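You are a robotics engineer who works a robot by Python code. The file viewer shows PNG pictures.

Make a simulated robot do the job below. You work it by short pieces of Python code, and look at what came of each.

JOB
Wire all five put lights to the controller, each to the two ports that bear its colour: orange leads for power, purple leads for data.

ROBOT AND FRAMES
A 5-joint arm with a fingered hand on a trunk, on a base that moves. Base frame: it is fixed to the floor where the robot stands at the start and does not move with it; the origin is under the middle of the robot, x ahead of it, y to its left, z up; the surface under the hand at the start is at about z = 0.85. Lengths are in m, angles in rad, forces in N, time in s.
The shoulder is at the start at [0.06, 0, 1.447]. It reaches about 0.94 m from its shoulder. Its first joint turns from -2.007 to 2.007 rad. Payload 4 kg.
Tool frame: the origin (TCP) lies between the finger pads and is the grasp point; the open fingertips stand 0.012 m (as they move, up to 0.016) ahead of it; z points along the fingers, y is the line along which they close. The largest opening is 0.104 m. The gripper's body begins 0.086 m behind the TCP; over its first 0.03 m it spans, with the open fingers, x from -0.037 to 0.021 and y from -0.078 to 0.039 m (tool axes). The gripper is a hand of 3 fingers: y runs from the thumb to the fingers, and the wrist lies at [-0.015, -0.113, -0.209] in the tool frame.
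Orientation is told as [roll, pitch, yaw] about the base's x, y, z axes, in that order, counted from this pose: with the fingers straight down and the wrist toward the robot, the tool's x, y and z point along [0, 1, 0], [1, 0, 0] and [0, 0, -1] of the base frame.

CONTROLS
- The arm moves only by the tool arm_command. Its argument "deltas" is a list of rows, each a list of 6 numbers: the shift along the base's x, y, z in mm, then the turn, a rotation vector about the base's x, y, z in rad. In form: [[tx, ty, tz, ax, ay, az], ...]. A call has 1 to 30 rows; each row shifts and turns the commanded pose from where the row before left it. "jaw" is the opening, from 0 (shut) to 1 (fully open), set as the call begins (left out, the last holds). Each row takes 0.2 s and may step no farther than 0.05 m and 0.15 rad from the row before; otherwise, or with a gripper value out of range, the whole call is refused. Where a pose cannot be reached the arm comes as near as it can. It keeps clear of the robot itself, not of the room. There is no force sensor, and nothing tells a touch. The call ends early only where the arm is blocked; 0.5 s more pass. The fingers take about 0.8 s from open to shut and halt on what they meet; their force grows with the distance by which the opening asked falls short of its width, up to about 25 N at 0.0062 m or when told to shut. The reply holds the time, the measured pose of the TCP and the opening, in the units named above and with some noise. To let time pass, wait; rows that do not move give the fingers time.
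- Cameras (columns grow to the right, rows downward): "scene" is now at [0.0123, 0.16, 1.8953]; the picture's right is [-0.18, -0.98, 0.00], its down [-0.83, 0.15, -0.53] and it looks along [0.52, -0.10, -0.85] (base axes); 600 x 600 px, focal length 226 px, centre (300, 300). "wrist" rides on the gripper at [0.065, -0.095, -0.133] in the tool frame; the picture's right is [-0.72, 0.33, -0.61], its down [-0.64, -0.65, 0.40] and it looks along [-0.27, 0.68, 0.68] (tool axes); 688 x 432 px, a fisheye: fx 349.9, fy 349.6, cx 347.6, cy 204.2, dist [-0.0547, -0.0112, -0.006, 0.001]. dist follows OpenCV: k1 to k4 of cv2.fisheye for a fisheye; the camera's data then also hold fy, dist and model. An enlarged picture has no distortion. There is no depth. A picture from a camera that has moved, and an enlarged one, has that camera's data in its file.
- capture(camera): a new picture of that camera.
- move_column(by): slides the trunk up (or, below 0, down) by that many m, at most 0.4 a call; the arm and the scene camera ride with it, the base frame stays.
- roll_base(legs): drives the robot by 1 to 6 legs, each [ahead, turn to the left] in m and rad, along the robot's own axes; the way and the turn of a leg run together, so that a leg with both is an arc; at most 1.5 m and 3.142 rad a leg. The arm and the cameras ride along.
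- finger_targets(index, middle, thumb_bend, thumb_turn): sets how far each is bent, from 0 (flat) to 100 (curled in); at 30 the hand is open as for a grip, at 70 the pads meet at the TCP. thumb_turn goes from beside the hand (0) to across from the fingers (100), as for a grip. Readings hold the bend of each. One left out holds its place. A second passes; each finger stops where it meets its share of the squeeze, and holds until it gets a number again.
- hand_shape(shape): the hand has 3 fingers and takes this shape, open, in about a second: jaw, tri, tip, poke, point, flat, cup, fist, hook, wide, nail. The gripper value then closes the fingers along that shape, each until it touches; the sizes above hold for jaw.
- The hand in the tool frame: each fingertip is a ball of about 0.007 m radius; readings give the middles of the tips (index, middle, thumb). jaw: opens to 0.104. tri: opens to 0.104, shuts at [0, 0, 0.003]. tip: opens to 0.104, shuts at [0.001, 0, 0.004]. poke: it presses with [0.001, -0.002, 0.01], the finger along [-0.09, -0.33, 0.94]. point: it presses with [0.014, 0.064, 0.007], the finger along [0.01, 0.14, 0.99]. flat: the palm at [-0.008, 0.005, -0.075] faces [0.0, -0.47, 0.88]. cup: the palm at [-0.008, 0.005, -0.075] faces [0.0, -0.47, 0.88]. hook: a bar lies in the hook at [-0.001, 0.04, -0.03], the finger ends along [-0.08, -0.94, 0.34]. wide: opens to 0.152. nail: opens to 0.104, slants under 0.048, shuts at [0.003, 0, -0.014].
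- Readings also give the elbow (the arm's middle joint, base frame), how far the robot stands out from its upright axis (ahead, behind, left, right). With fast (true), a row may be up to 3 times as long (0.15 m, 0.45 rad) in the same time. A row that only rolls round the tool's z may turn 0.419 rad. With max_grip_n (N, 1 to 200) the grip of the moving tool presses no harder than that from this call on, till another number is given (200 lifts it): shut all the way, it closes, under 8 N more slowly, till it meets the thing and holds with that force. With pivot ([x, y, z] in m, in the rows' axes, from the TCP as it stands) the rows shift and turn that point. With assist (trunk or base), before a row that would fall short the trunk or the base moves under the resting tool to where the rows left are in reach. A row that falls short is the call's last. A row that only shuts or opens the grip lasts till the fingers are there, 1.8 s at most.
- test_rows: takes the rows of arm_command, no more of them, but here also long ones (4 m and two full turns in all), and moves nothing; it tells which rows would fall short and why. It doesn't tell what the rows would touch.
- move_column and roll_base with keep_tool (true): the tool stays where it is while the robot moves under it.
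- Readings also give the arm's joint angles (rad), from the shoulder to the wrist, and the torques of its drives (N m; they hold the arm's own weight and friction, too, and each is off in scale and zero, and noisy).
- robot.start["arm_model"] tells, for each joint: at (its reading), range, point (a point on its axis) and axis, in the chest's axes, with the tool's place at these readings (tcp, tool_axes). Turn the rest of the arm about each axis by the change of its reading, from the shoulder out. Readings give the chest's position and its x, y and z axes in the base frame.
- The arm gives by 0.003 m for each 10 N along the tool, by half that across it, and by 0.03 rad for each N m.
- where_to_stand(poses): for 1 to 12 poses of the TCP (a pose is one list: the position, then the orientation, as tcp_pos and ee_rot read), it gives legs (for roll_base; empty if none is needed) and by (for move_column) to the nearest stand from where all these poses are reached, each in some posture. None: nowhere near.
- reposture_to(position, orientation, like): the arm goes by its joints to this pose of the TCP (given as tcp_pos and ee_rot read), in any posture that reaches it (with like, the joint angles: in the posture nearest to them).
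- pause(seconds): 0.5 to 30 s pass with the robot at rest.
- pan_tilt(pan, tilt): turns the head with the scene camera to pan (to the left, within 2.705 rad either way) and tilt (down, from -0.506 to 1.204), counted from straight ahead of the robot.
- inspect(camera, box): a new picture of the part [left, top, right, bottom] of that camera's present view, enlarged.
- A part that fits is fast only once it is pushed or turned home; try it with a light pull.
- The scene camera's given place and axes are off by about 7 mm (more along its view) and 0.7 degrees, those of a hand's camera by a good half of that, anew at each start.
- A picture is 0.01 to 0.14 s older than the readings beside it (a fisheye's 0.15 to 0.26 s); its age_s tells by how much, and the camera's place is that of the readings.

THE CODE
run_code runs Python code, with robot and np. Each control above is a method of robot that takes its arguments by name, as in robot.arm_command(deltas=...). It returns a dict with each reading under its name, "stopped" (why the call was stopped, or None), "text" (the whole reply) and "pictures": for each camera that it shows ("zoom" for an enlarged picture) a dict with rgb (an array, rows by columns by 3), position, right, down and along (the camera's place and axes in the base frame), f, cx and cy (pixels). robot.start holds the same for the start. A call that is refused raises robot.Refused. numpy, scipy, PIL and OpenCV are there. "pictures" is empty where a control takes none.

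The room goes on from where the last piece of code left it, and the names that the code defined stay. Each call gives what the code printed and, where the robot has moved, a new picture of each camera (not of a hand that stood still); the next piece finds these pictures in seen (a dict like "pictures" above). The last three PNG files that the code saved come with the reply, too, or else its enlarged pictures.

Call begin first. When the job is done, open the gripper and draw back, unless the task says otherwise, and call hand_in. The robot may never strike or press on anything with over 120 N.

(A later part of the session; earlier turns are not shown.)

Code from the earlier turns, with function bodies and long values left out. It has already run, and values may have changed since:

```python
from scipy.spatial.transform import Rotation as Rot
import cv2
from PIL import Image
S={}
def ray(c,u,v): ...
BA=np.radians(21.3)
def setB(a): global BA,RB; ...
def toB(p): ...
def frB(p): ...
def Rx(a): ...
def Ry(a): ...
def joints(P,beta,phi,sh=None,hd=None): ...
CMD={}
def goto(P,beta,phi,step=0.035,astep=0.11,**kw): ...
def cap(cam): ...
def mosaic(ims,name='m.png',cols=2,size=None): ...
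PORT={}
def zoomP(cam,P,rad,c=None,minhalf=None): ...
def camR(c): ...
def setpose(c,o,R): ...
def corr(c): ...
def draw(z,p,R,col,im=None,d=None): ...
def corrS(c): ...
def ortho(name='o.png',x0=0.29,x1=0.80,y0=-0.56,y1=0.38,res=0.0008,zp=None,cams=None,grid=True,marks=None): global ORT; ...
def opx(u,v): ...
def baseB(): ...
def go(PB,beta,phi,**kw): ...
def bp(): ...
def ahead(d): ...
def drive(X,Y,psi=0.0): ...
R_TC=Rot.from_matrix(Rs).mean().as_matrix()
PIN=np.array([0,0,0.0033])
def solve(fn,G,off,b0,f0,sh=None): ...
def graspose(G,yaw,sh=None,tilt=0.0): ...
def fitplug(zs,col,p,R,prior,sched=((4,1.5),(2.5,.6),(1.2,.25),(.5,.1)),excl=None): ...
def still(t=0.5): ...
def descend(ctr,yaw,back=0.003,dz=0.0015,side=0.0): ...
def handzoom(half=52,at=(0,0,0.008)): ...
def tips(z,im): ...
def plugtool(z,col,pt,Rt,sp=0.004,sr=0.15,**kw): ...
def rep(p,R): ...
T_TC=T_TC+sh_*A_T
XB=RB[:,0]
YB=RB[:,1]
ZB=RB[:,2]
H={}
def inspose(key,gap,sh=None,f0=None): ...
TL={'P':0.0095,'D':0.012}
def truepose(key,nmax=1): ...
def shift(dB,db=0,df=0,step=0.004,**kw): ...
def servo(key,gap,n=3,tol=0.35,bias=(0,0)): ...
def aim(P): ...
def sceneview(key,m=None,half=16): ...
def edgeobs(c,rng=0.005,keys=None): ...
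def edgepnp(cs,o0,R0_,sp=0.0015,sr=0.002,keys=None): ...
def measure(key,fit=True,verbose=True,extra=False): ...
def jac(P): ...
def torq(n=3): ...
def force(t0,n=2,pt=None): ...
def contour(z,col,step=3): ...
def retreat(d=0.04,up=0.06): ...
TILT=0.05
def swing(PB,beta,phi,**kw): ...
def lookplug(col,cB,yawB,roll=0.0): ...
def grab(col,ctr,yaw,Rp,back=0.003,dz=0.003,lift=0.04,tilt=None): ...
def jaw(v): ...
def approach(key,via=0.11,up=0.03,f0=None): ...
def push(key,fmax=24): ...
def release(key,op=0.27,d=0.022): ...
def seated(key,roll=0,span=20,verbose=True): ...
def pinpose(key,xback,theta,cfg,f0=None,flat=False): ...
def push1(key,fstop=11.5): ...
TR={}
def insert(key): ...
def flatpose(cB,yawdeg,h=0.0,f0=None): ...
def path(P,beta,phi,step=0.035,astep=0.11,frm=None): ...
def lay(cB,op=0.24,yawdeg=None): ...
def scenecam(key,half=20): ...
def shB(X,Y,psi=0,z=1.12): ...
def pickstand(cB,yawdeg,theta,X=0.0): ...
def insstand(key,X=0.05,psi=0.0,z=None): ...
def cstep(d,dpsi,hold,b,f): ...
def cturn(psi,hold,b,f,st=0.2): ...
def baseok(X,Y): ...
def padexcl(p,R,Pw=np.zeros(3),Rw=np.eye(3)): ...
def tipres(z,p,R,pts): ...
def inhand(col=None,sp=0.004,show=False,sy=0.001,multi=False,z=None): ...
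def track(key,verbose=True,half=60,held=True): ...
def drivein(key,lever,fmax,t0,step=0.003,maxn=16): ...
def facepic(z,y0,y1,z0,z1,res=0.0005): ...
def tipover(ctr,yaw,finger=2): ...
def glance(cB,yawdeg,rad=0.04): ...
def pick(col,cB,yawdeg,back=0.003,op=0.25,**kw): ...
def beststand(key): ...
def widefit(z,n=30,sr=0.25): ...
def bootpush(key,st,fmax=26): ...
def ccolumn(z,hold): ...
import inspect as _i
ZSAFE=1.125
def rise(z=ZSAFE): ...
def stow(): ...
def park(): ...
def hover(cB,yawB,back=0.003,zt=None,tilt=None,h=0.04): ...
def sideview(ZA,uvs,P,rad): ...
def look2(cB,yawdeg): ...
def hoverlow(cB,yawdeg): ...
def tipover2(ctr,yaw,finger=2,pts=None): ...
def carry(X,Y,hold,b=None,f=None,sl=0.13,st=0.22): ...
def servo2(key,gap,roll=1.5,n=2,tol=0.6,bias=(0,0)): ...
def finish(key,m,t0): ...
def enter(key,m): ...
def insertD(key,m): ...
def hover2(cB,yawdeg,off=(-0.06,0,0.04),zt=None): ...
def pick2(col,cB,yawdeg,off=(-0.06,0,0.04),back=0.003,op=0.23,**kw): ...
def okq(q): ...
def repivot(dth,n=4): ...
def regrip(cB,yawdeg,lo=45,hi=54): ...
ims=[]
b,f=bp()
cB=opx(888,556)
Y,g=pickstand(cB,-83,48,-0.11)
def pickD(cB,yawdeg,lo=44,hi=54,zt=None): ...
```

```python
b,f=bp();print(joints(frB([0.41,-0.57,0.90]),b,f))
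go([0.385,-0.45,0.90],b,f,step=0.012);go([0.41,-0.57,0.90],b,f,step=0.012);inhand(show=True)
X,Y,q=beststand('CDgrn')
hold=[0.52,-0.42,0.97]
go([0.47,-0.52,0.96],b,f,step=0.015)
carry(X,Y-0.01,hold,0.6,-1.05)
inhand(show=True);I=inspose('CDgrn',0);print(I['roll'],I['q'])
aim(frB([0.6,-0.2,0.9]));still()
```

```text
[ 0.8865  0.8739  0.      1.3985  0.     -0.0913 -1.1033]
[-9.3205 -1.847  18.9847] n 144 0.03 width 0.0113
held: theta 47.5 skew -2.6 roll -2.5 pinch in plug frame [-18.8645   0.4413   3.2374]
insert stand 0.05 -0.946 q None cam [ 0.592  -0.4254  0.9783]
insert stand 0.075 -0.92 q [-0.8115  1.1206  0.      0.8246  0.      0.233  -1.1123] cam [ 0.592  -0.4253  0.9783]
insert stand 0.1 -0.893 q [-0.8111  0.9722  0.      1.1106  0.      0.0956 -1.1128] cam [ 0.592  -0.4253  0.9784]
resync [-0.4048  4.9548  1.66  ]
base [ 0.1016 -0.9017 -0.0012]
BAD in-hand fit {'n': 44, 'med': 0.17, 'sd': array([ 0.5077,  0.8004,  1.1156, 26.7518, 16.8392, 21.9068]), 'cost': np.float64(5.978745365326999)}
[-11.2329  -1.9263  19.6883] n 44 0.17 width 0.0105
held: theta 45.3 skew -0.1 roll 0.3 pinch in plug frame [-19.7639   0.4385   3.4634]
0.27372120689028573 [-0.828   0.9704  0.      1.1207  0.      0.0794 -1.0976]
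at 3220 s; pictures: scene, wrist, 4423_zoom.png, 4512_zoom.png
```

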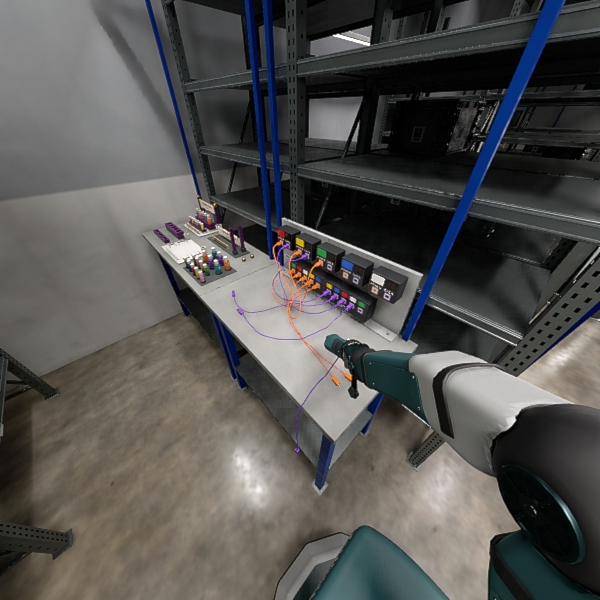

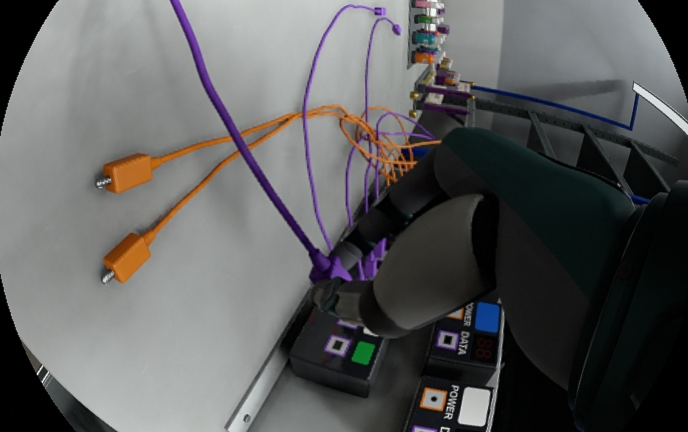

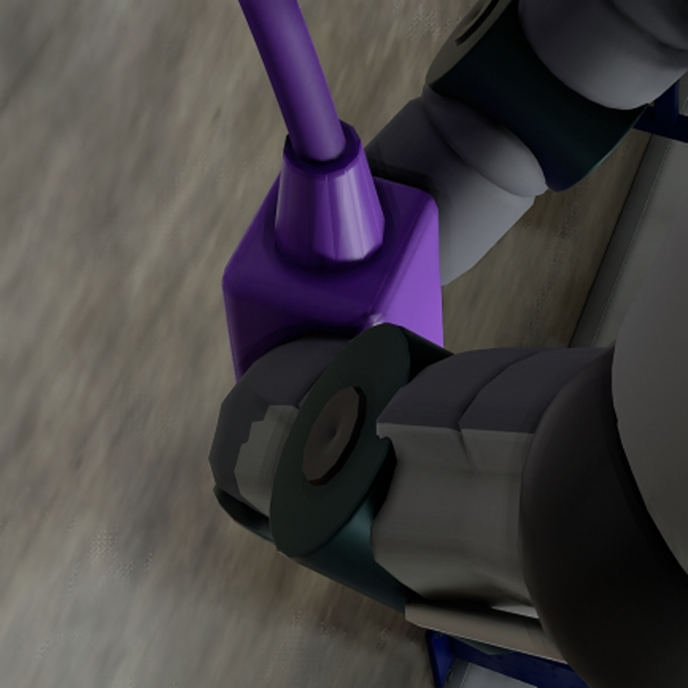

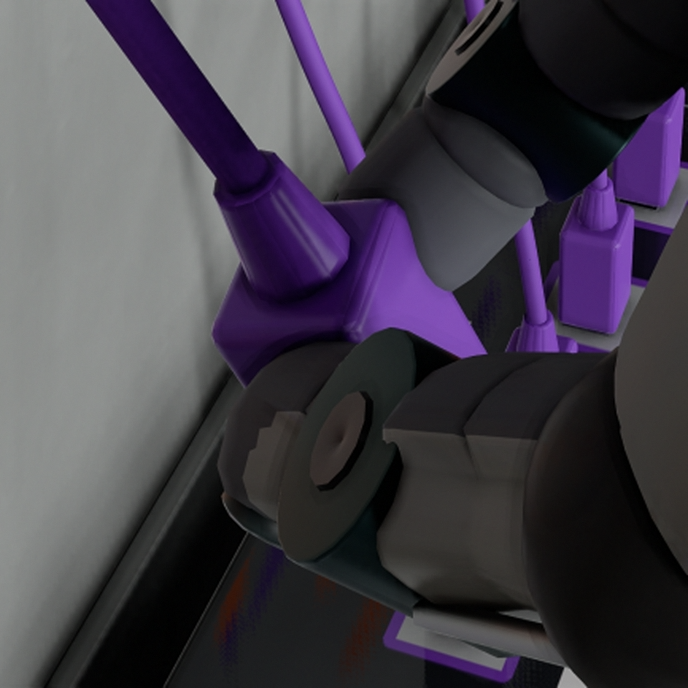

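```python
pt0,Rt0=H['pt'].copy(),H['Rt'].copy();z=handzoom();best=None
for dth in (-10,-17,-24,-31):
    dR=Ry(np.radians(dth));H['Rt']=dR@Rt0;H['pt']=PIN+dR@(pt0-PIN);H['nref']=0;inhand(show=True,z=z)
    if best is None or H['n']>best[0]:best=(H['n'],H['pt'].copy(),H['Rt'].copy(),H['im'])
H['n'],H['pt'],H['Rt'],im=best
a=robot.inspect(camera='scene',box=[240,330,400,490])['pictures']['zoom']['rgb']
mosaic([im,a],cols=2,size=600)
```

```text
BAD in-hand fit {'n': 43, 'med': 0.151, 'sd': array([ 0.4983,  0.7601,  1.0323, 29.16  , 20.4094, 21.9638]), 'cost': np.float64(7.0178092324762975)}
[-12.9779  -3.1058  17.368 ] n 43 0.151 width 0.0105
held: theta 39.8 skew -3.1 roll -3.2 pinch in plug frame [-19.2534   0.7664   2.4188]
[-16.6531  -1.3269  15.6961] n 126 0.038 width 0.0105
held: theta 25.7 skew -0.3 roll 2.6 pinch in plug frame [-20.6025  -0.4285   3.9432]
[-16.6823  -1.374   15.6524] n 126 0.04 width 0.0105
held: theta 25.6 skew -0.5 roll 2.7 pinch in plug frame [-20.601   -0.4239   3.937 ]
[-16.7116  -1.4275  15.6029] n 129 0.042 width 0.0105
held: theta 25.4 skew -0.6 roll 2.7 pinch in plug frame [-20.5969  -0.4154   3.928 ]
at 3220 s; pictures: m.png
```

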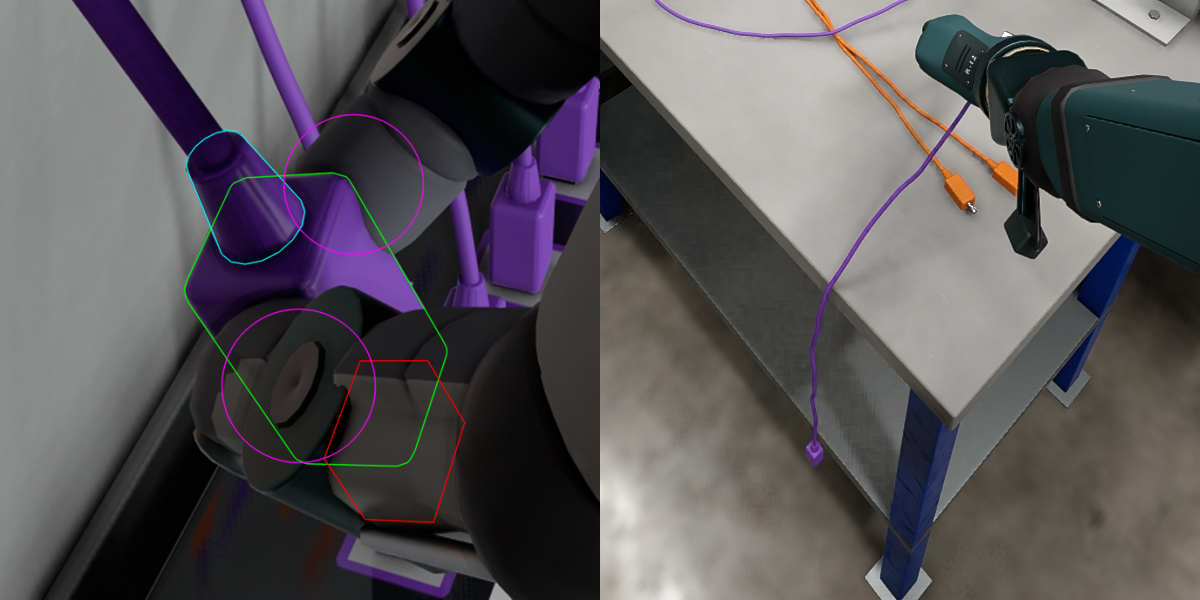

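```python
key='CDgrn'
def flatpose(key,gap,roll=0.0,up=0.0):
    Rt=H['Rt'];tp=H['pt']+Rt[:,0]*TL['D'];b,f=bp()
    return solve(lambda R:np.r_[(R@Rt[:,0])@YB,(R@Rt[:,1])@ZB-np.sin(np.radians(roll))],PORT[key]-gap*XB+[0,0,up],tp,b,f)
P,R,b,f,e=flatpose(key,0.05,0,0.015);print(b,f,toB(P),np.degrees(np.arcsin((R@H['Rt'])[2,0])),joints(P,b,f))
go(toB(P),b,f,step=0.012);inhand(show=True,multi=True)
P,R,b,f,e=flatpose(key,0.012);go(toB(P),b,f,step=0.008)
m=servo2(key,0.005,roll=0.0);rep(H['pt'],H['Rt'])
a=robot.inspect(camera='scene',box=[240,290,400,450])['pictures']['zoom']['rgb']
mosaic([H['im'],a],cols=2,size=600)
```

```text
0.5979615943649215 -0.9560853953703286 [ 0.6609 -0.3263  0.937 ] 17.05416338900888 [-0.8839  0.8289  0.      1.365   0.     -0.0252 -0.9561]
[-16.4836  -1.2115  15.1102] n 120 0.05 width 0.0104
held: theta 26.2 skew 1.8 roll 3.1 pinch in plug frame [-20.2275   0.2053   3.3255]
tip [-13.46   0.42  -2.45] front [-24.93   0.78  -5.95] rpy [  1.4 -16.9  -1.7] edges 41 0.56 fit 133 off [-0.9  1.6 -1.5]
tip [-4.6   0.66 -0.21] front [-15.95   0.65  -4.1 ] rpy [ -0.2 -18.9   0. ] edges 49 0.41 fit 151 off [-0.6  2.2 -1.4]
tip [-5.19 -0.11  0.25] front [-16.56  -0.02  -3.6 ] rpy [  0.2 -18.7  -0.4] edges 49 0.39 fit 157 off [-0.8  2.2 -1. ]
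held: theta 27.1 skew -0.4 roll 2.1 pinch in plug frame [-19.9096   0.1057   3.4211]
at 3234 s; pictures: scene, wrist, m.png
```

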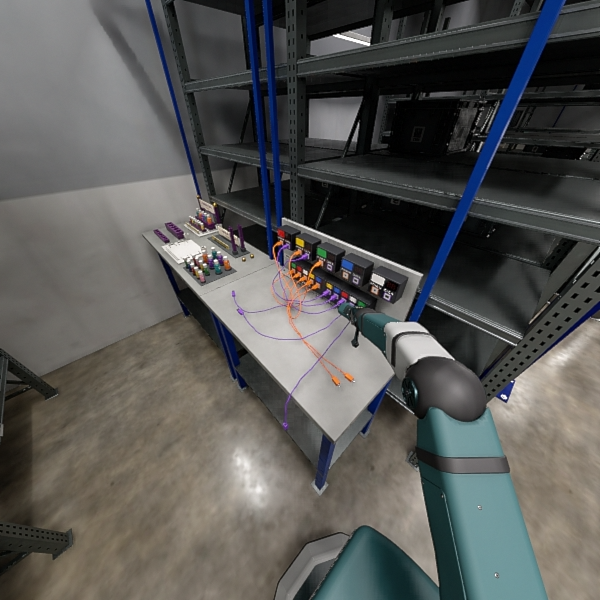

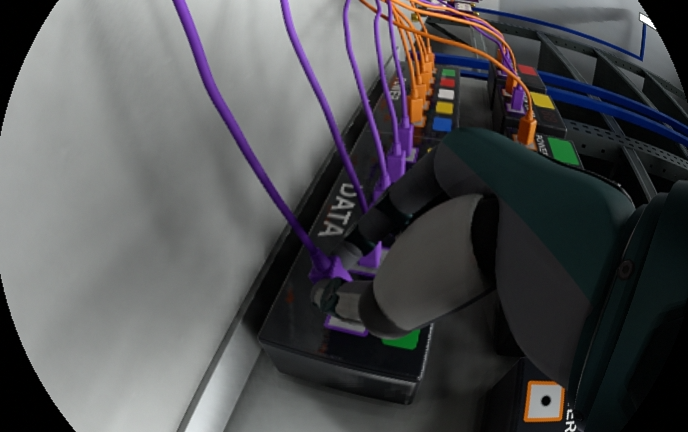

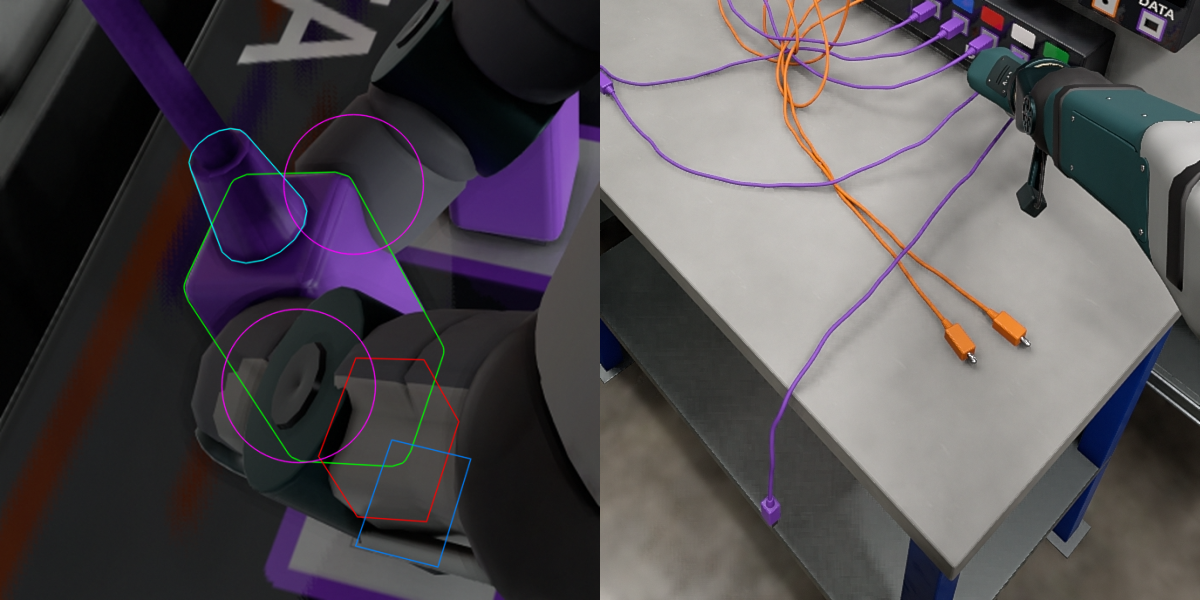

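```python
def arcenter(key,m,Fw=2.0):
    t0=torq(4);H['t0']=t0;e=m['tip']/1000;sg=-np.sign(m['ang'][1])
    shift([-e[0]-0.0015,-e[1],-e[2]-0.0006*sg])
    for k in range(7):
        shift([0.001,0,0]);F=force(t0,2);print(F.round(1),end=' ')
        if F[0]>1.6:break
    print();m=measure(key)
    for j in range(12):
        if m['tip'][0]<-0.3 or np.abs(m['tip'][1:]).max()>2.2:print('not in the mouth');return None
        if abs(m['ang'][1])<2.5 and m['tip'][0]>1.9:return m
        L=float((H['pt']-PIN)@H['Rt'][:,0])+TL['D'];a=np.radians(-m['ang'][1]);da=np.clip(a,-0.07,0.07)
        up=L*(np.sin(a)-np.sin(a-da));fw=L*(np.cos(a-da)-np.cos(a))+np.clip((Fw+(1.5 if abs(a)<0.1 else 0)-F[0])*0.0005,-0.0005,0.0012)
        shift([fw,np.clip(0.5*L*np.tan(np.radians(m['ang'][2])),-0.0005,0.0005),up],step=0.002);F=force(t0,2);print(F.round(1),end=' ')
        dR=Ry(-np.sign(H['Rt'][0,0])*da*0.8);H['Rt']=dR@H['Rt'];H['pt']=PIN+dR@(H['pt']-PIN);m=measure(key)
        if F[0]>7:return None
m=arcenter(key,m);rep(H['pt'],H['Rt']);Image.fromarray(H['im']).save('v.png')
```

```text
[-0.7 -0.7  0.6] [-0.2 -0.1  0. ] [ 0.3 -1.6  0.8] [ 2.4 -2.1  1.5] 
tip [ 1.22 -0.14  0.43] front [-9.98 -0.22 -3.89] rpy [  0.8 -21.1   0.4] edges 39 0.47 fit 130 off [-0.9  2.5 -1.2]
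[ 4.7 -1.2  1.6] tip [1.62 0.01 0.36] front [-9.81 -0.09 -3.3 ] rpy [  1.  -17.8   0.5] edges 48 0.44 fit 132 off [-1.3  2.5 -1.3]
[ 4.  -1.4  1.9] tip [2.1  0.17 0.33] front [-9.49  0.07 -2.75] rpy [  1.  -14.9   0.4] edges 50 0.44 fit 132 off [-1.4  2.4 -1.7]
[ 4.3 -1.2  1.6] tip [2.39 0.23 0.24] front [-9.37  0.1  -2.16] rpy [  1.  -11.5   0.6] edges 53 0.47 fit 140 off [-1.4  2.2 -2. ]
[2.  0.3 1.6] tip [ 2.46  0.3  -0.04] front [-9.41  0.32 -1.78] rpy [ 0.9 -8.3 -0.1] edges 58 0.54 fit 145 off [-1.2  2.2 -2.3]
[ 2.3 -0.5  1.9] tip [ 2.81  0.68 -0.3 ] front [-9.17  0.59 -0.93] rpy [ 0.2 -3.   0.5] edges 61 0.53 fit 138 off [-1.1  2.1 -1.5]
[ 1.8 -0.4  2.1] tip [ 3.03  0.85 -0.33] front [-8.96  0.8  -0.68] rpy [ 0.2 -1.7  0.2] edges 60 0.58 fit 139 off [-1.4  2.2 -2.3]
held: theta 44.0 skew -0.0 roll 1.6 pinch in plug frame [-19.7386   0.7243   3.6284]
at 3258 s; pictures: scene, wrist, v.png
```

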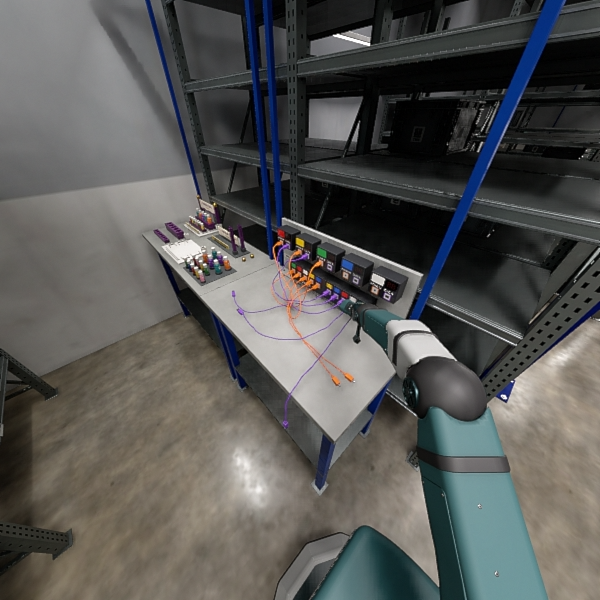

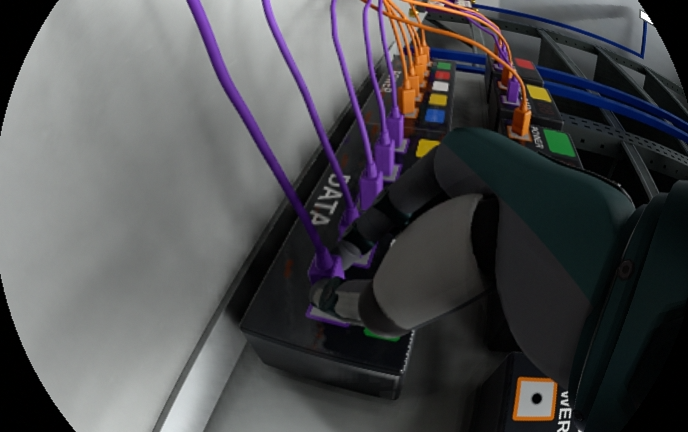

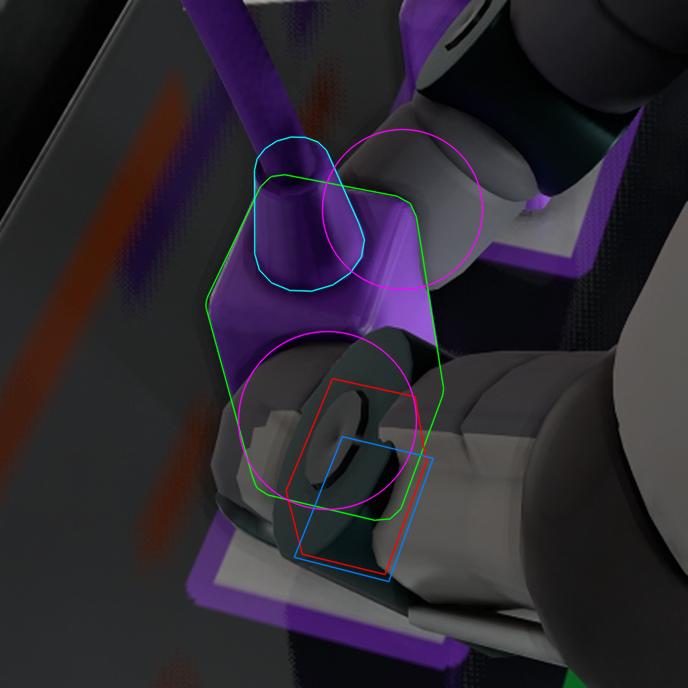

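```python
print(finish(key,m,H['t0']))
```

```text
2.5 [0. 0.] F [ 1.4 -0.6  1.9]   x -7.46 rpy [-0.3 -0.1 -1.1] n 115
2.5 [-0.3  0. ] F [ 3.9 -1.1  1.6]   x -6.45 rpy [ 0.4  0.5 -1. ] n 119
2.5 [-0. -0.] F [ 5.6 -1.4  1.7]   x -5.37 rpy [ 0.4  1.9 -1. ] n 108
2.5 [-0.  -0.5] F [ 9.1 -1.8  1. ]   x -4.68 rpy [ 0.2  1.1 -0.6] n 117
2.5 [-0.  -0.3] F [ 7.9 -1.4  1. ]   x -0.78 rpy [ 1.5  1.3 -0.1] n 104
2.5 [-0.  -0.4] F [10.5 -1.3  1.1]   x -0.15 rpy [ 1.7  0.7 -0. ] n 109
2.5 [-0. -0.] F [13.8 -1.7  1.4]   x -0.25 rpy [1.6 0.9 0. ] n 109
pull [-4.7 -1.3  1.2]   x -0.49 rpy [-1.7  0.2  1. ] n 134
CDgrn SEAT front [-0.44 -0.01  0.17] rpy [-1.8 -0.6  0.5] n 183 0.033 edges 73
True
at 3282 s; pictures: scene, wrist, m.png
```

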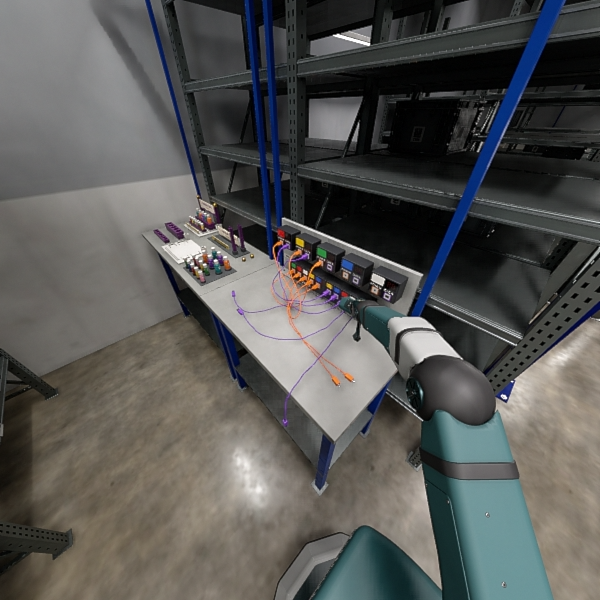

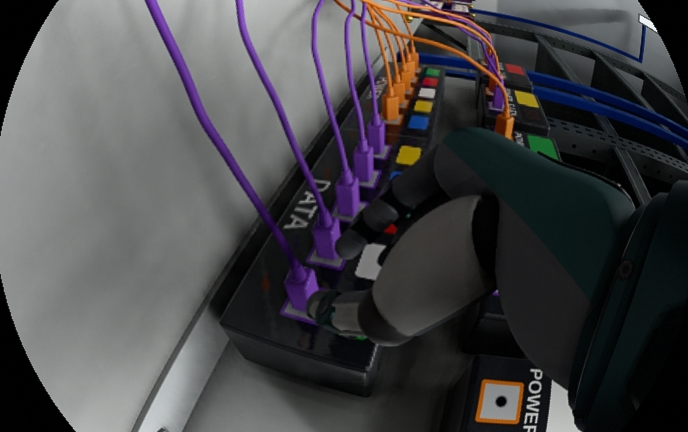

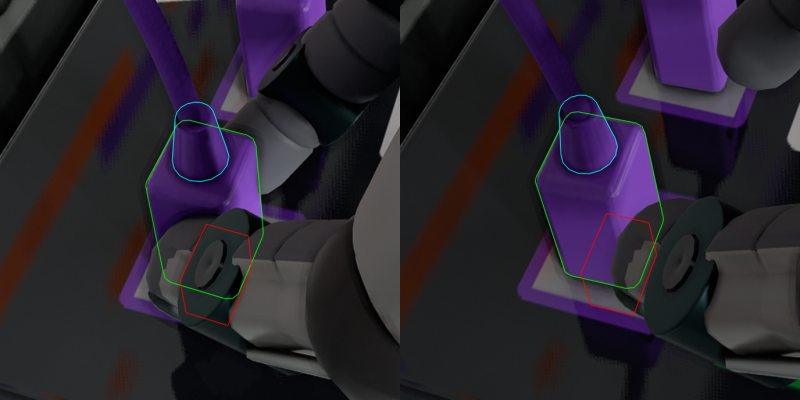

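```python
b,f=bp();goto(CMD['p']-CMD['R']@np.array([0,0,0.03]),b,f,step=0.01);go([0.62,-0.36,1.02],b,f,step=0.02);stow()
ahead(-0.13);drive(0.055,-0.755,0.0)
def repush(key,cfgf0=None,roll=0):
    G=PORT[key]-0.019*XB+[0,0,0.002];g=graspose(G,BA,tilt=0.0);b,f=g['b'],g['f'];print(key,'theta',round(g['theta'],1),g['cfg'],g['q']);assert okq(g['q']) and 30<g['theta']<58
    jaw(0.215);zt=g['R'][:,2];Ph=g['P']-0.05*zt
    if np.linalg.norm(Ph-CMD['p'])>0.08:
        t=toB(Ph);swing([min(t[0],0.6),t[1]+0.04*g['cfg'],ZSAFE],b,f);go([0.63,t[1]+0.02*g['cfg'],t[2]+0.04],b,f,step=0.02)
    goto(Ph,b,f,step=0.012);goto(g['P']-0.03*zt,b,f,step=0.008);st=seated(key);im0=st['im']
    P=g['P']-st['off']+st['front'][0]/1000*XB;goto(P-0.012*zt,b,f,step=0.006);t0=torq(4);goto(P,b,f,step=0.004);F=force(t0,2,PIN);print('in place',F.round(1))
    H.update(col='D',pt=CMD['R'].T@(st['p']-st['off']-P),Rt=CMD['R'].T@st['R']);TR.update(R=st['R'],x=st['front'][0]);t0=torq(4)
    jaw(0.0);still();print(S['gripper_width'],force(t0,2).round(1))
    ok,F=drivein(key,0.022,14.5,t0,step=0.0025)
    shift([-F[0]*0.0006,0,0]);jaw(0.215);still();b,f=bp();goto(CMD['p']-CMD['R']@np.array([0,0,0.03]),b,f,step=0.005)
    st=seated(key);goto(CMD['p']-CMD['R']@np.array([0,0,0.02]),b,f,step=0.01);return [im0,st['im']]
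ims=repush('CDred');mosaic(ims,cols=2,size=500)
```

```text
base [ 0.0572 -0.7546 -0.0093] [0.3258, -0.6852, 0.354] [0.3253, -0.6833, 1.0708]
CDred theta 56.1 -1 [-0.7466  0.921   0.      1.3102  0.     -0.1985 -1.1862]
CDred SEAT front [-0.51  0.07  0.2 ] rpy [-0.9 -0.5 -1. ] n 164 0.026 edges 101
in place [-1.7 -1.4  1.4]
0.0151 [-0.5  0.6 -0.4]
2.5 [0. 0.] F [ 3.7 -0.  -0.3]   x 0.36 rpy [-0.8 -0.8 -1.6] n 97
2.5 [-0.4  0. ] F [ 7.8 -0.3 -0.3]   x 0.28 rpy [-0.9 -0.5 -1.3] n 102
2.5 [-0.4  0. ] F [10.3  0.4 -0.5]   x 0.31 rpy [-1.6 -0.5 -0.9] n 98
2.5 [-0.  0.] F [14.4  0.8 -1.8]   x 0.01 rpy [-1.5 -0.1 -0.6] n 105
CDred SEAT front [-0.22 -0.07  0.16] rpy [-1.8 -0.5  0. ] n 181 0.029 edges 106
at 3334 s; pictures: scene, wrist, m.png
```

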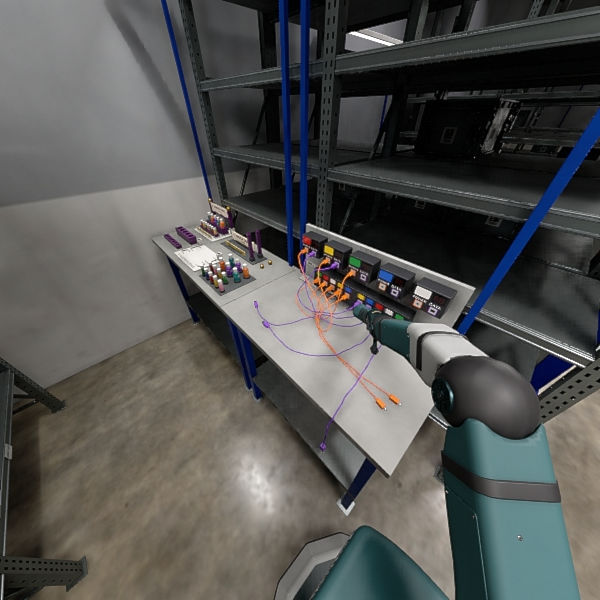

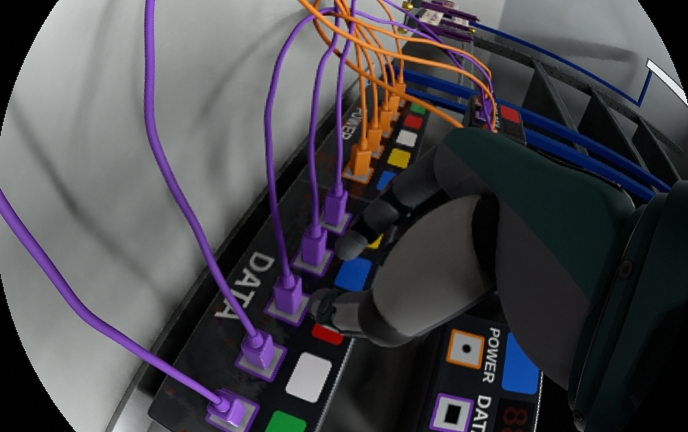

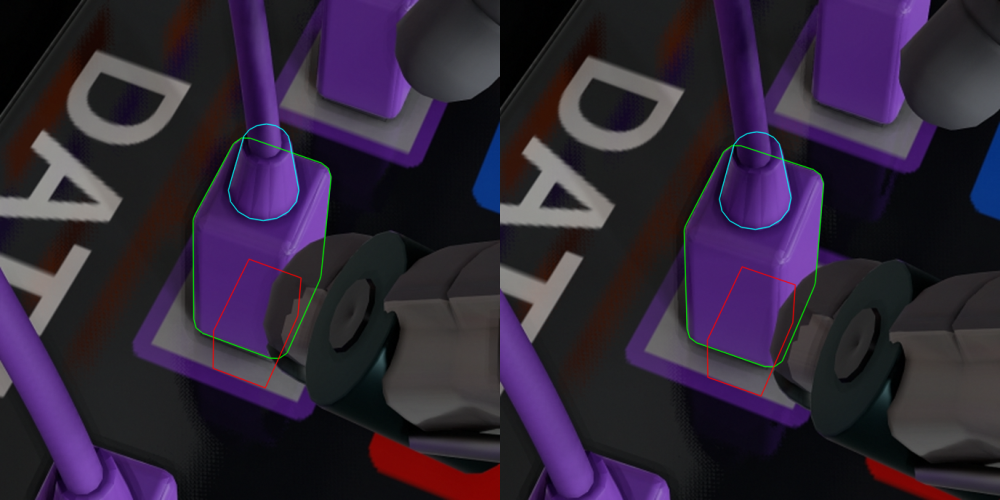

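```python
ims=repush('CDblu');ims+=repush('CDyel');mosaic(ims,cols=4,size=350)
```

```text
CDblu theta 50.8 -1 [-0.7809  1.0257  0.      1.0623  0.      0.0122 -1.1141]
CDblu SEAT front [-0.65 -0.05  0.3 ] rpy [-0.3 -0.3 -0.6] n 176 0.036 edges 99
in place [-0.1 -0.2  0.2]
0.012 [-2.4 -0.6 -0.8]
2.5 [0. 0.] F [ 1.9 -1.4 -0. ]   x -0.49 rpy [-0.3 -0.3 -0.4] n 129
2.5 [-0.  0.] F [ 6.7 -0.7 -0.6]   x -0.5 rpy [-0.3 -0.2 -0.7] n 129
2.5 [-0.  0.] F [10.  -0.6 -0.1]   x -0.32 rpy [ 0.1  0.4 -0.9] n 114
2.5 [-0. -0.] F [14.3  0.1 -1.5]   x 0.04 rpy [ 0.3  0.3 -0.3] n 120
CDblu SEAT front [-0.49 -0.04  0.29] rpy [-0.5 -0.5  0.2] n 183 0.034 edges 101
CDyel theta 46.1 -1 [-0.8167  1.1665  0.      0.7487  0.      0.2419 -1.0465]
CDyel SEAT front [-0.9   0.22  0.39] rpy [ 0.9 -0.5 -2.1] n 177 0.031 edges 63
in place [-0.5  0.1  0.2]
0.012 [-1.  -1.4 -0.4]
2.5 [0. 0.] F [ 3.2 -0.9 -0.4]   x -0.62 rpy [1.1 0.  1.1] n 124
2.5 [ 0.3 -0. ] F [ 6.6 -1.1  0.3]   x -0.48 rpy [1.4 0.8 0.2] n 117
2.5 [ 0. -0.] F [10.7 -0.4  0.2]   x -0.05 rpy [ 2.1  1.2 -0. ] n 126
2.5 [-0.  -0.3] F [15.2  0.1 -0.8]   x -0.24 rpy [ 2.1  0.8 -0.1] n 134
CDyel SEAT front [-0.13  0.05  0.2 ] rpy [ 0.5 -0.8  0.2] n 184 0.028 edges 70
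at 3383 s; pictures: scene, wrist, m.png
```

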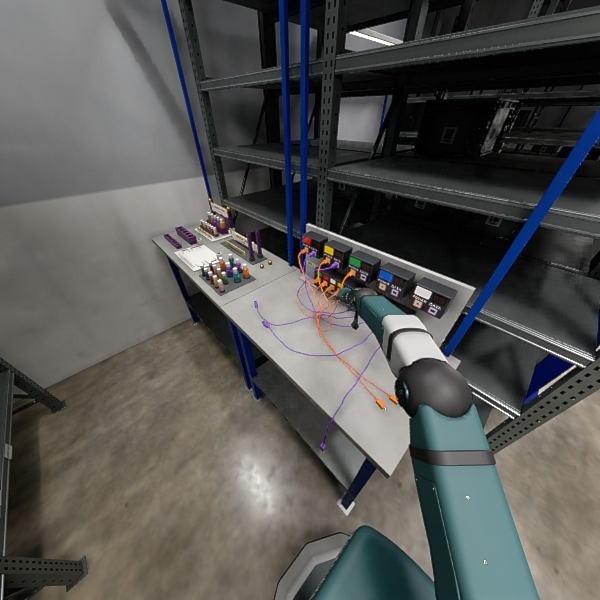

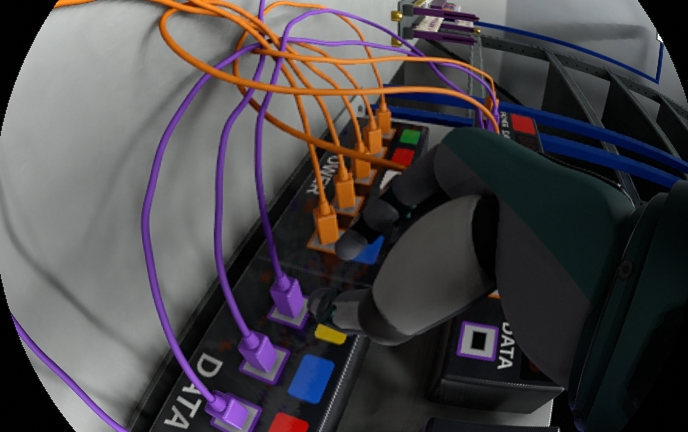

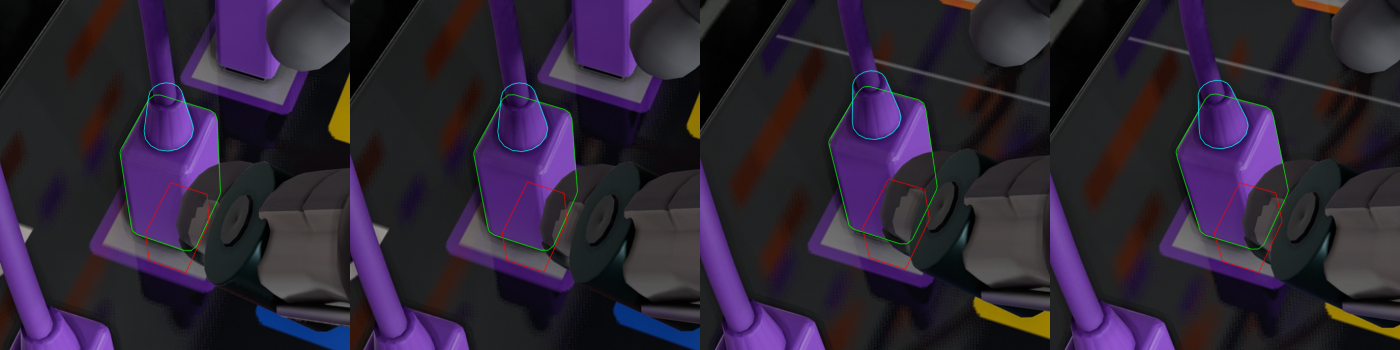

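```python
b,f=bp();go([0.65,-0.21,0.99],b,f,step=0.015);go([0.60,-0.30,1.04],b,f,step=0.02);stow()
ahead(-0.20);park();aim(frB([0.4,-0.35,0.8]));still();print(baseB())
c=corrS(cap('scene'));ZA=zoomP('scene',frB([0.32,-0.37,0.75]),0.15,c);Image.fromarray(ZA['rgb']).save('a.png')
pts,mk=contour(ZA,'D');er=cv2.erode(mk,np.ones((13,13),np.uint8));ys,xs=np.nonzero(er);print(xs.mean(),ys.mean(),len(xs))
o,d=ray(ZA,xs.mean(),ys.mean());oB,dB=toB(o),toB(d)
for X in (0.30,0.315,0.33):print(oB+dB*(X-oB[0])/dB[0])
```

```text
[-0.1437 -0.7528 -0.0126]
290.9580952380952 390.6647619047619 525
[ 0.3    -0.3614  0.6496]
[ 0.315  -0.355   0.6187]
[ 0.33   -0.3485  0.5879]
at 3401 s; pictures: scene, wrist, a.png
```

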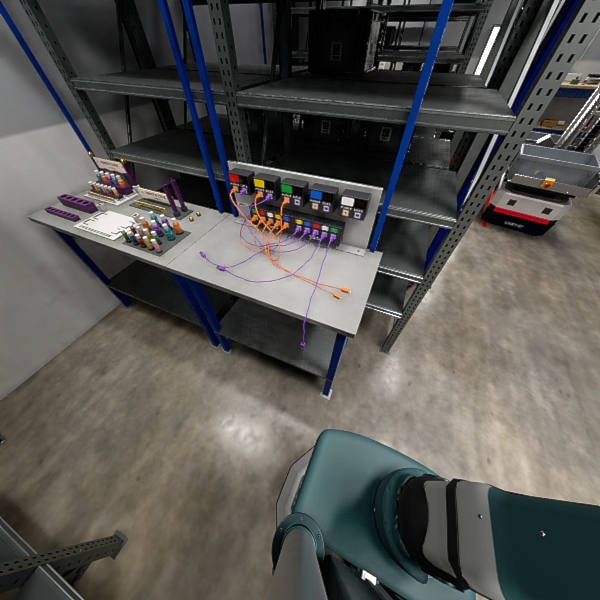

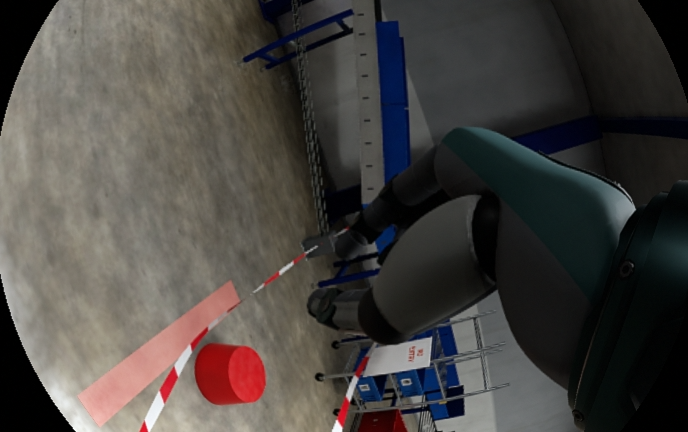

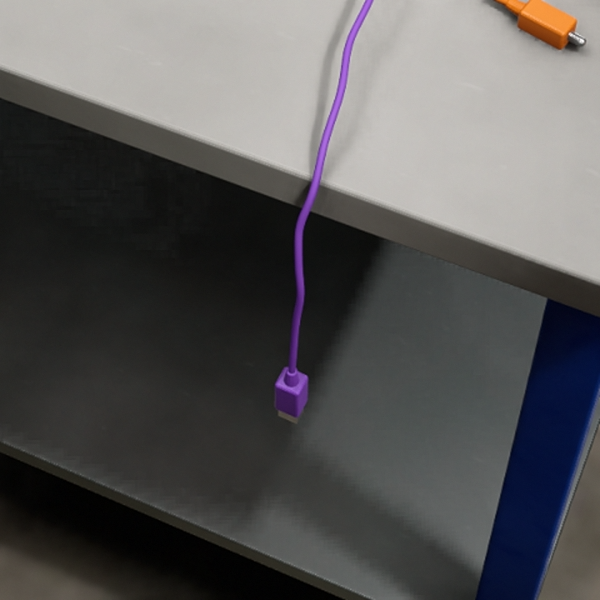

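```python
G0=frB([0.29,-0.366,0.67]);g=graspose(G0,BA,tilt=0.0);print(g['theta'],g['q'],g['b'],g['f'],RB.T@g['R'])
b,f=g['b'],g['f'];jaw(0.25)
for p in ([0.23,-0.37,1.0],[0.23,-0.37,0.85],[0.235,-0.37,0.70]):print(joints(frB(p),b,f))
swing([0.30,-0.33,1.1],0.45,f);go([0.25,-0.33,0.95],0.45,f,step=0.025);go([0.24,-0.35,0.80],b,f,step=0.025);go([0.235,-0.37,0.71],b,f,step=0.02);still()
c=corr(cap('wrist'));ZW=zoomP('wrist',G0,0.05,c);Image.fromarray(ZW['rgb']).save('a.png')
```

```text
41.90984438675746 [-0.8582  1.0962  0.      2.0173  0.     -0.9063 -0.9801] 0.6364419685982817 -0.9801374334963648 [[-0.7442  0.      0.668 ]
 [-0.      1.     -0.    ]
 [-0.668  -0.     -0.7442]]
[-0.9401  0.0703  0.      2.3439  0.     -0.207  -0.9801]
[-0.9401  0.5055  0.      2.3745  0.     -0.6727 -0.9801]
[-0.9321  1.0002  0.      2.1839  0.     -0.9769 -0.9801]
Traceback (most recent call last):
  File "code171", line 4, in <module>
    swing([0.30,-0.33,1.1],0.45,f);go([0.25,-0.33,0.95],0.45,f,step=0.025);go([0.24,-0.35,0.80],b,f,step=0.025);go([0.235,-0.37,0.71],b,f,step=0.02);still()
                                                                           ~~^^^^^^^^^^^^^^^^^^^^^^^^^^^^^^^^^^
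  File "code24", line 16, in go
    r=goto(frB(PB),beta,phi,**kw)
  File "code8", line 74, in goto
    return run(path(P,beta,phi,step,astep),**kw)
               ~~~~^^^^^^^^^^^^^^^^^^^^^^^
  File "code53", line 9, in path
    if (W[2]<ZT+0.075 and W[0]>0.25) or C[2]<ZT+0.033 or C[0]>OB[0]-0.028 or W[0]>OB[0]-0.07:raise RuntimeError(f'clearance wrist {W} cam {C}')
                                                                                             ^^^^^^^^^^^^^^^^^^^^^^^^^^^^^^^^^^^^^^^^^^^^^^^^^^
RuntimeError: clearance wrist [ 0.1212 -0.4752  0.9826] cam [ 0.1099 -0.4566  0.8731]
at 3413 s; pictures: scene, wrist
```

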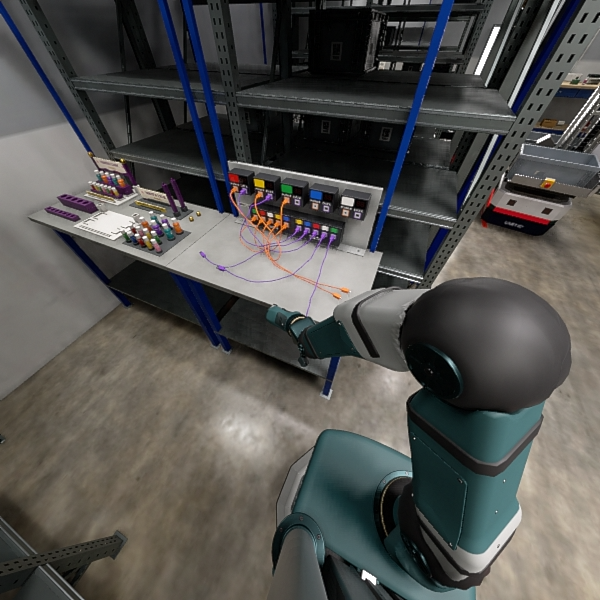

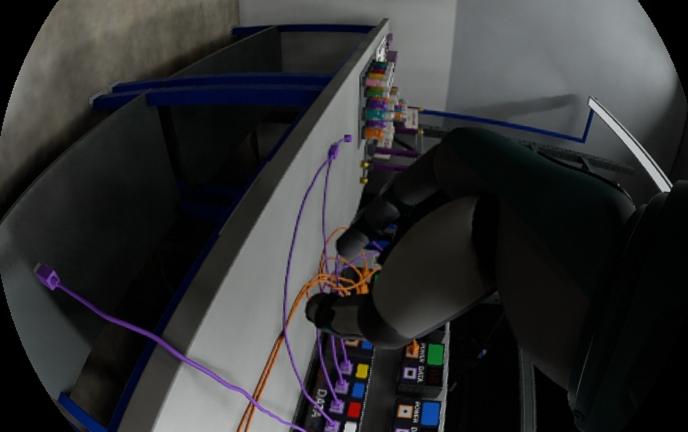

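```python
src=_i.getsource(path);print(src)
exec(src.replace("or C[2]<ZT+0.033 or","or (C[2]<ZT+0.033 and C[0]>0.26) or"))
c=corr(cap('wrist'));ZW0=zoomP('wrist',G0,0.05,c)
go([0.24,-0.35,0.80],b,f,step=0.025);go([0.235,-0.37,0.71],b,f,step=0.02);still()
c=corr(cap('wrist'));ZW=zoomP('wrist',G0,0.05,c);mosaic([ZW0['rgb'],ZW['rgb']],cols=2,size=600)
```

```text
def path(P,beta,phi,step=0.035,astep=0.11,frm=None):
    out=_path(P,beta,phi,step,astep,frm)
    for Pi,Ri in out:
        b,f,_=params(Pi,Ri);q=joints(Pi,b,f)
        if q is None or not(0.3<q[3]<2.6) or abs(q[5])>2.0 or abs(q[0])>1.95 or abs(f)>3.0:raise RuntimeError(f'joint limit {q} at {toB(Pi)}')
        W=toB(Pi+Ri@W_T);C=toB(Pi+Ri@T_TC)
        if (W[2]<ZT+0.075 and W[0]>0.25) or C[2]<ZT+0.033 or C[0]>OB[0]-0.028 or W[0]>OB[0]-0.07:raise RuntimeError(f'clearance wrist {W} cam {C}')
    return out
at 3417 s; pictures: scene, wrist, m.png
```

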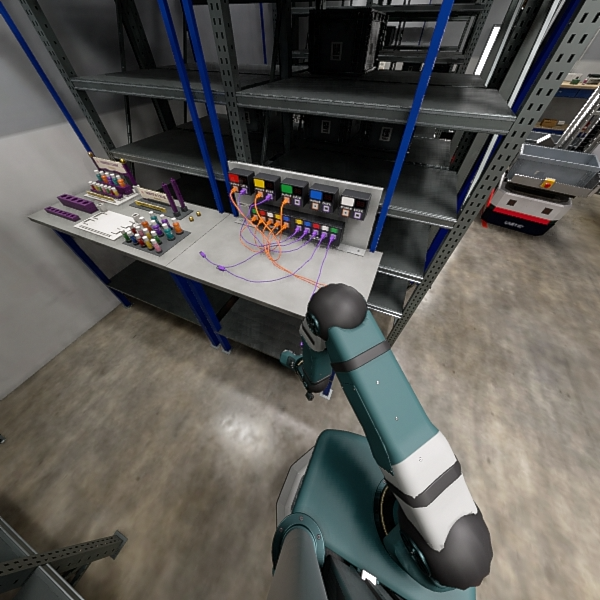

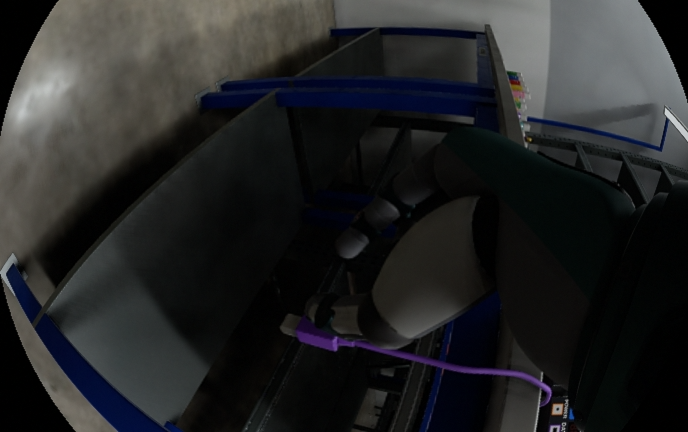

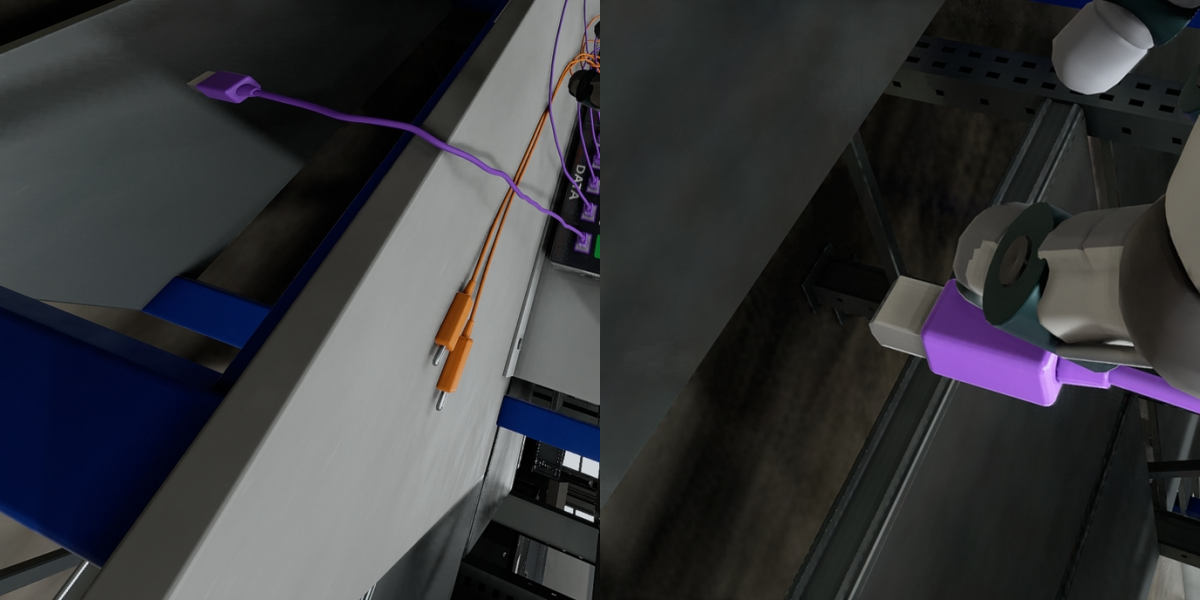

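```python
def blob(z,k):
    _,mk=contour(z,'D');er=cv2.erode(mk,np.ones((k,k),np.uint8));n,lab,stt,cen=cv2.connectedComponentsWithStats(er);return cen[1+np.argmax(stt[1:,4])]
def tri(rays):
    A=sum(np.eye(3)-np.outer(d,d) for o,d in rays);bb=sum((np.eye(3)-np.outer(d,d))@o for o,d in rays);return np.linalg.solve(A,bb)
nrm=lambda r:(r[0],r[1]/np.linalg.norm(r[1]))
go([0.235,-0.385,0.755],b,f,step=0.015);still()
Pc,Rc=CMD['p'],CMD['R'];c=setpose(cap('wrist'),Pc+Rc@T_TC,Rc@R_TC);ZW=setpose(zoomP('wrist',G0,0.05,c),c['position'],camR(c))
C0=tri([nrm(ray(ZA,*blob(ZA,13))),nrm(ray(ZW0,*blob(ZW0,17))),nrm(ray(ZW,*blob(ZW,35)))]);print(toB(C0))
ZW=setpose(zoomP('wrist',C0,0.035,c),c['position'],camR(c));ims=[];res=[]
for roll in (0,45,90,135):
    R0_=RB@Ry(np.pi/2)@Rx(np.radians(roll));p0=C0+0.014*R0_[:,0]
    pr=lambda p,R:np.r_[(p-0.014*R[:,0]-C0)/0.003,Rot.from_matrix(R@R0_.T).as_rotvec()/0.4]
    p,R,i=fitplug([ZW],'D',p0,R0_,pr);print(roll,toB(p-0.014*R[:,0]),(RB.T@R[:,0]).round(2),(RB.T@R[:,1]).round(2),i['n'],i['med']);ims.append(draw(ZW,p,R,'D'));res.append((p,R,i))
mosaic(ims,cols=4,size=350)
```

```text
[ 0.2881 -0.3746  0.6926]
0 [ 0.2937 -0.3767  0.6925] [ 0.02  0.01 -1.  ] [0.03 1.   0.01] 234 0.03
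45 [ 0.2894 -0.3791  0.6941] [-0.48 -0.27 -0.83] [ 0.37  0.8  -0.47] 129 0.102
90 [ 0.2884 -0.3748  0.6927] [-0.31 -0.3  -0.9 ] [ 0.94  0.01 -0.33] 14 0.213
135 [ 0.2895 -0.3774  0.6927] [ 0.26  0.16 -0.95] [ 0.55 -0.83  0.01] 77 0.047
at 3418 s; pictures: scene, wrist, m.png
```

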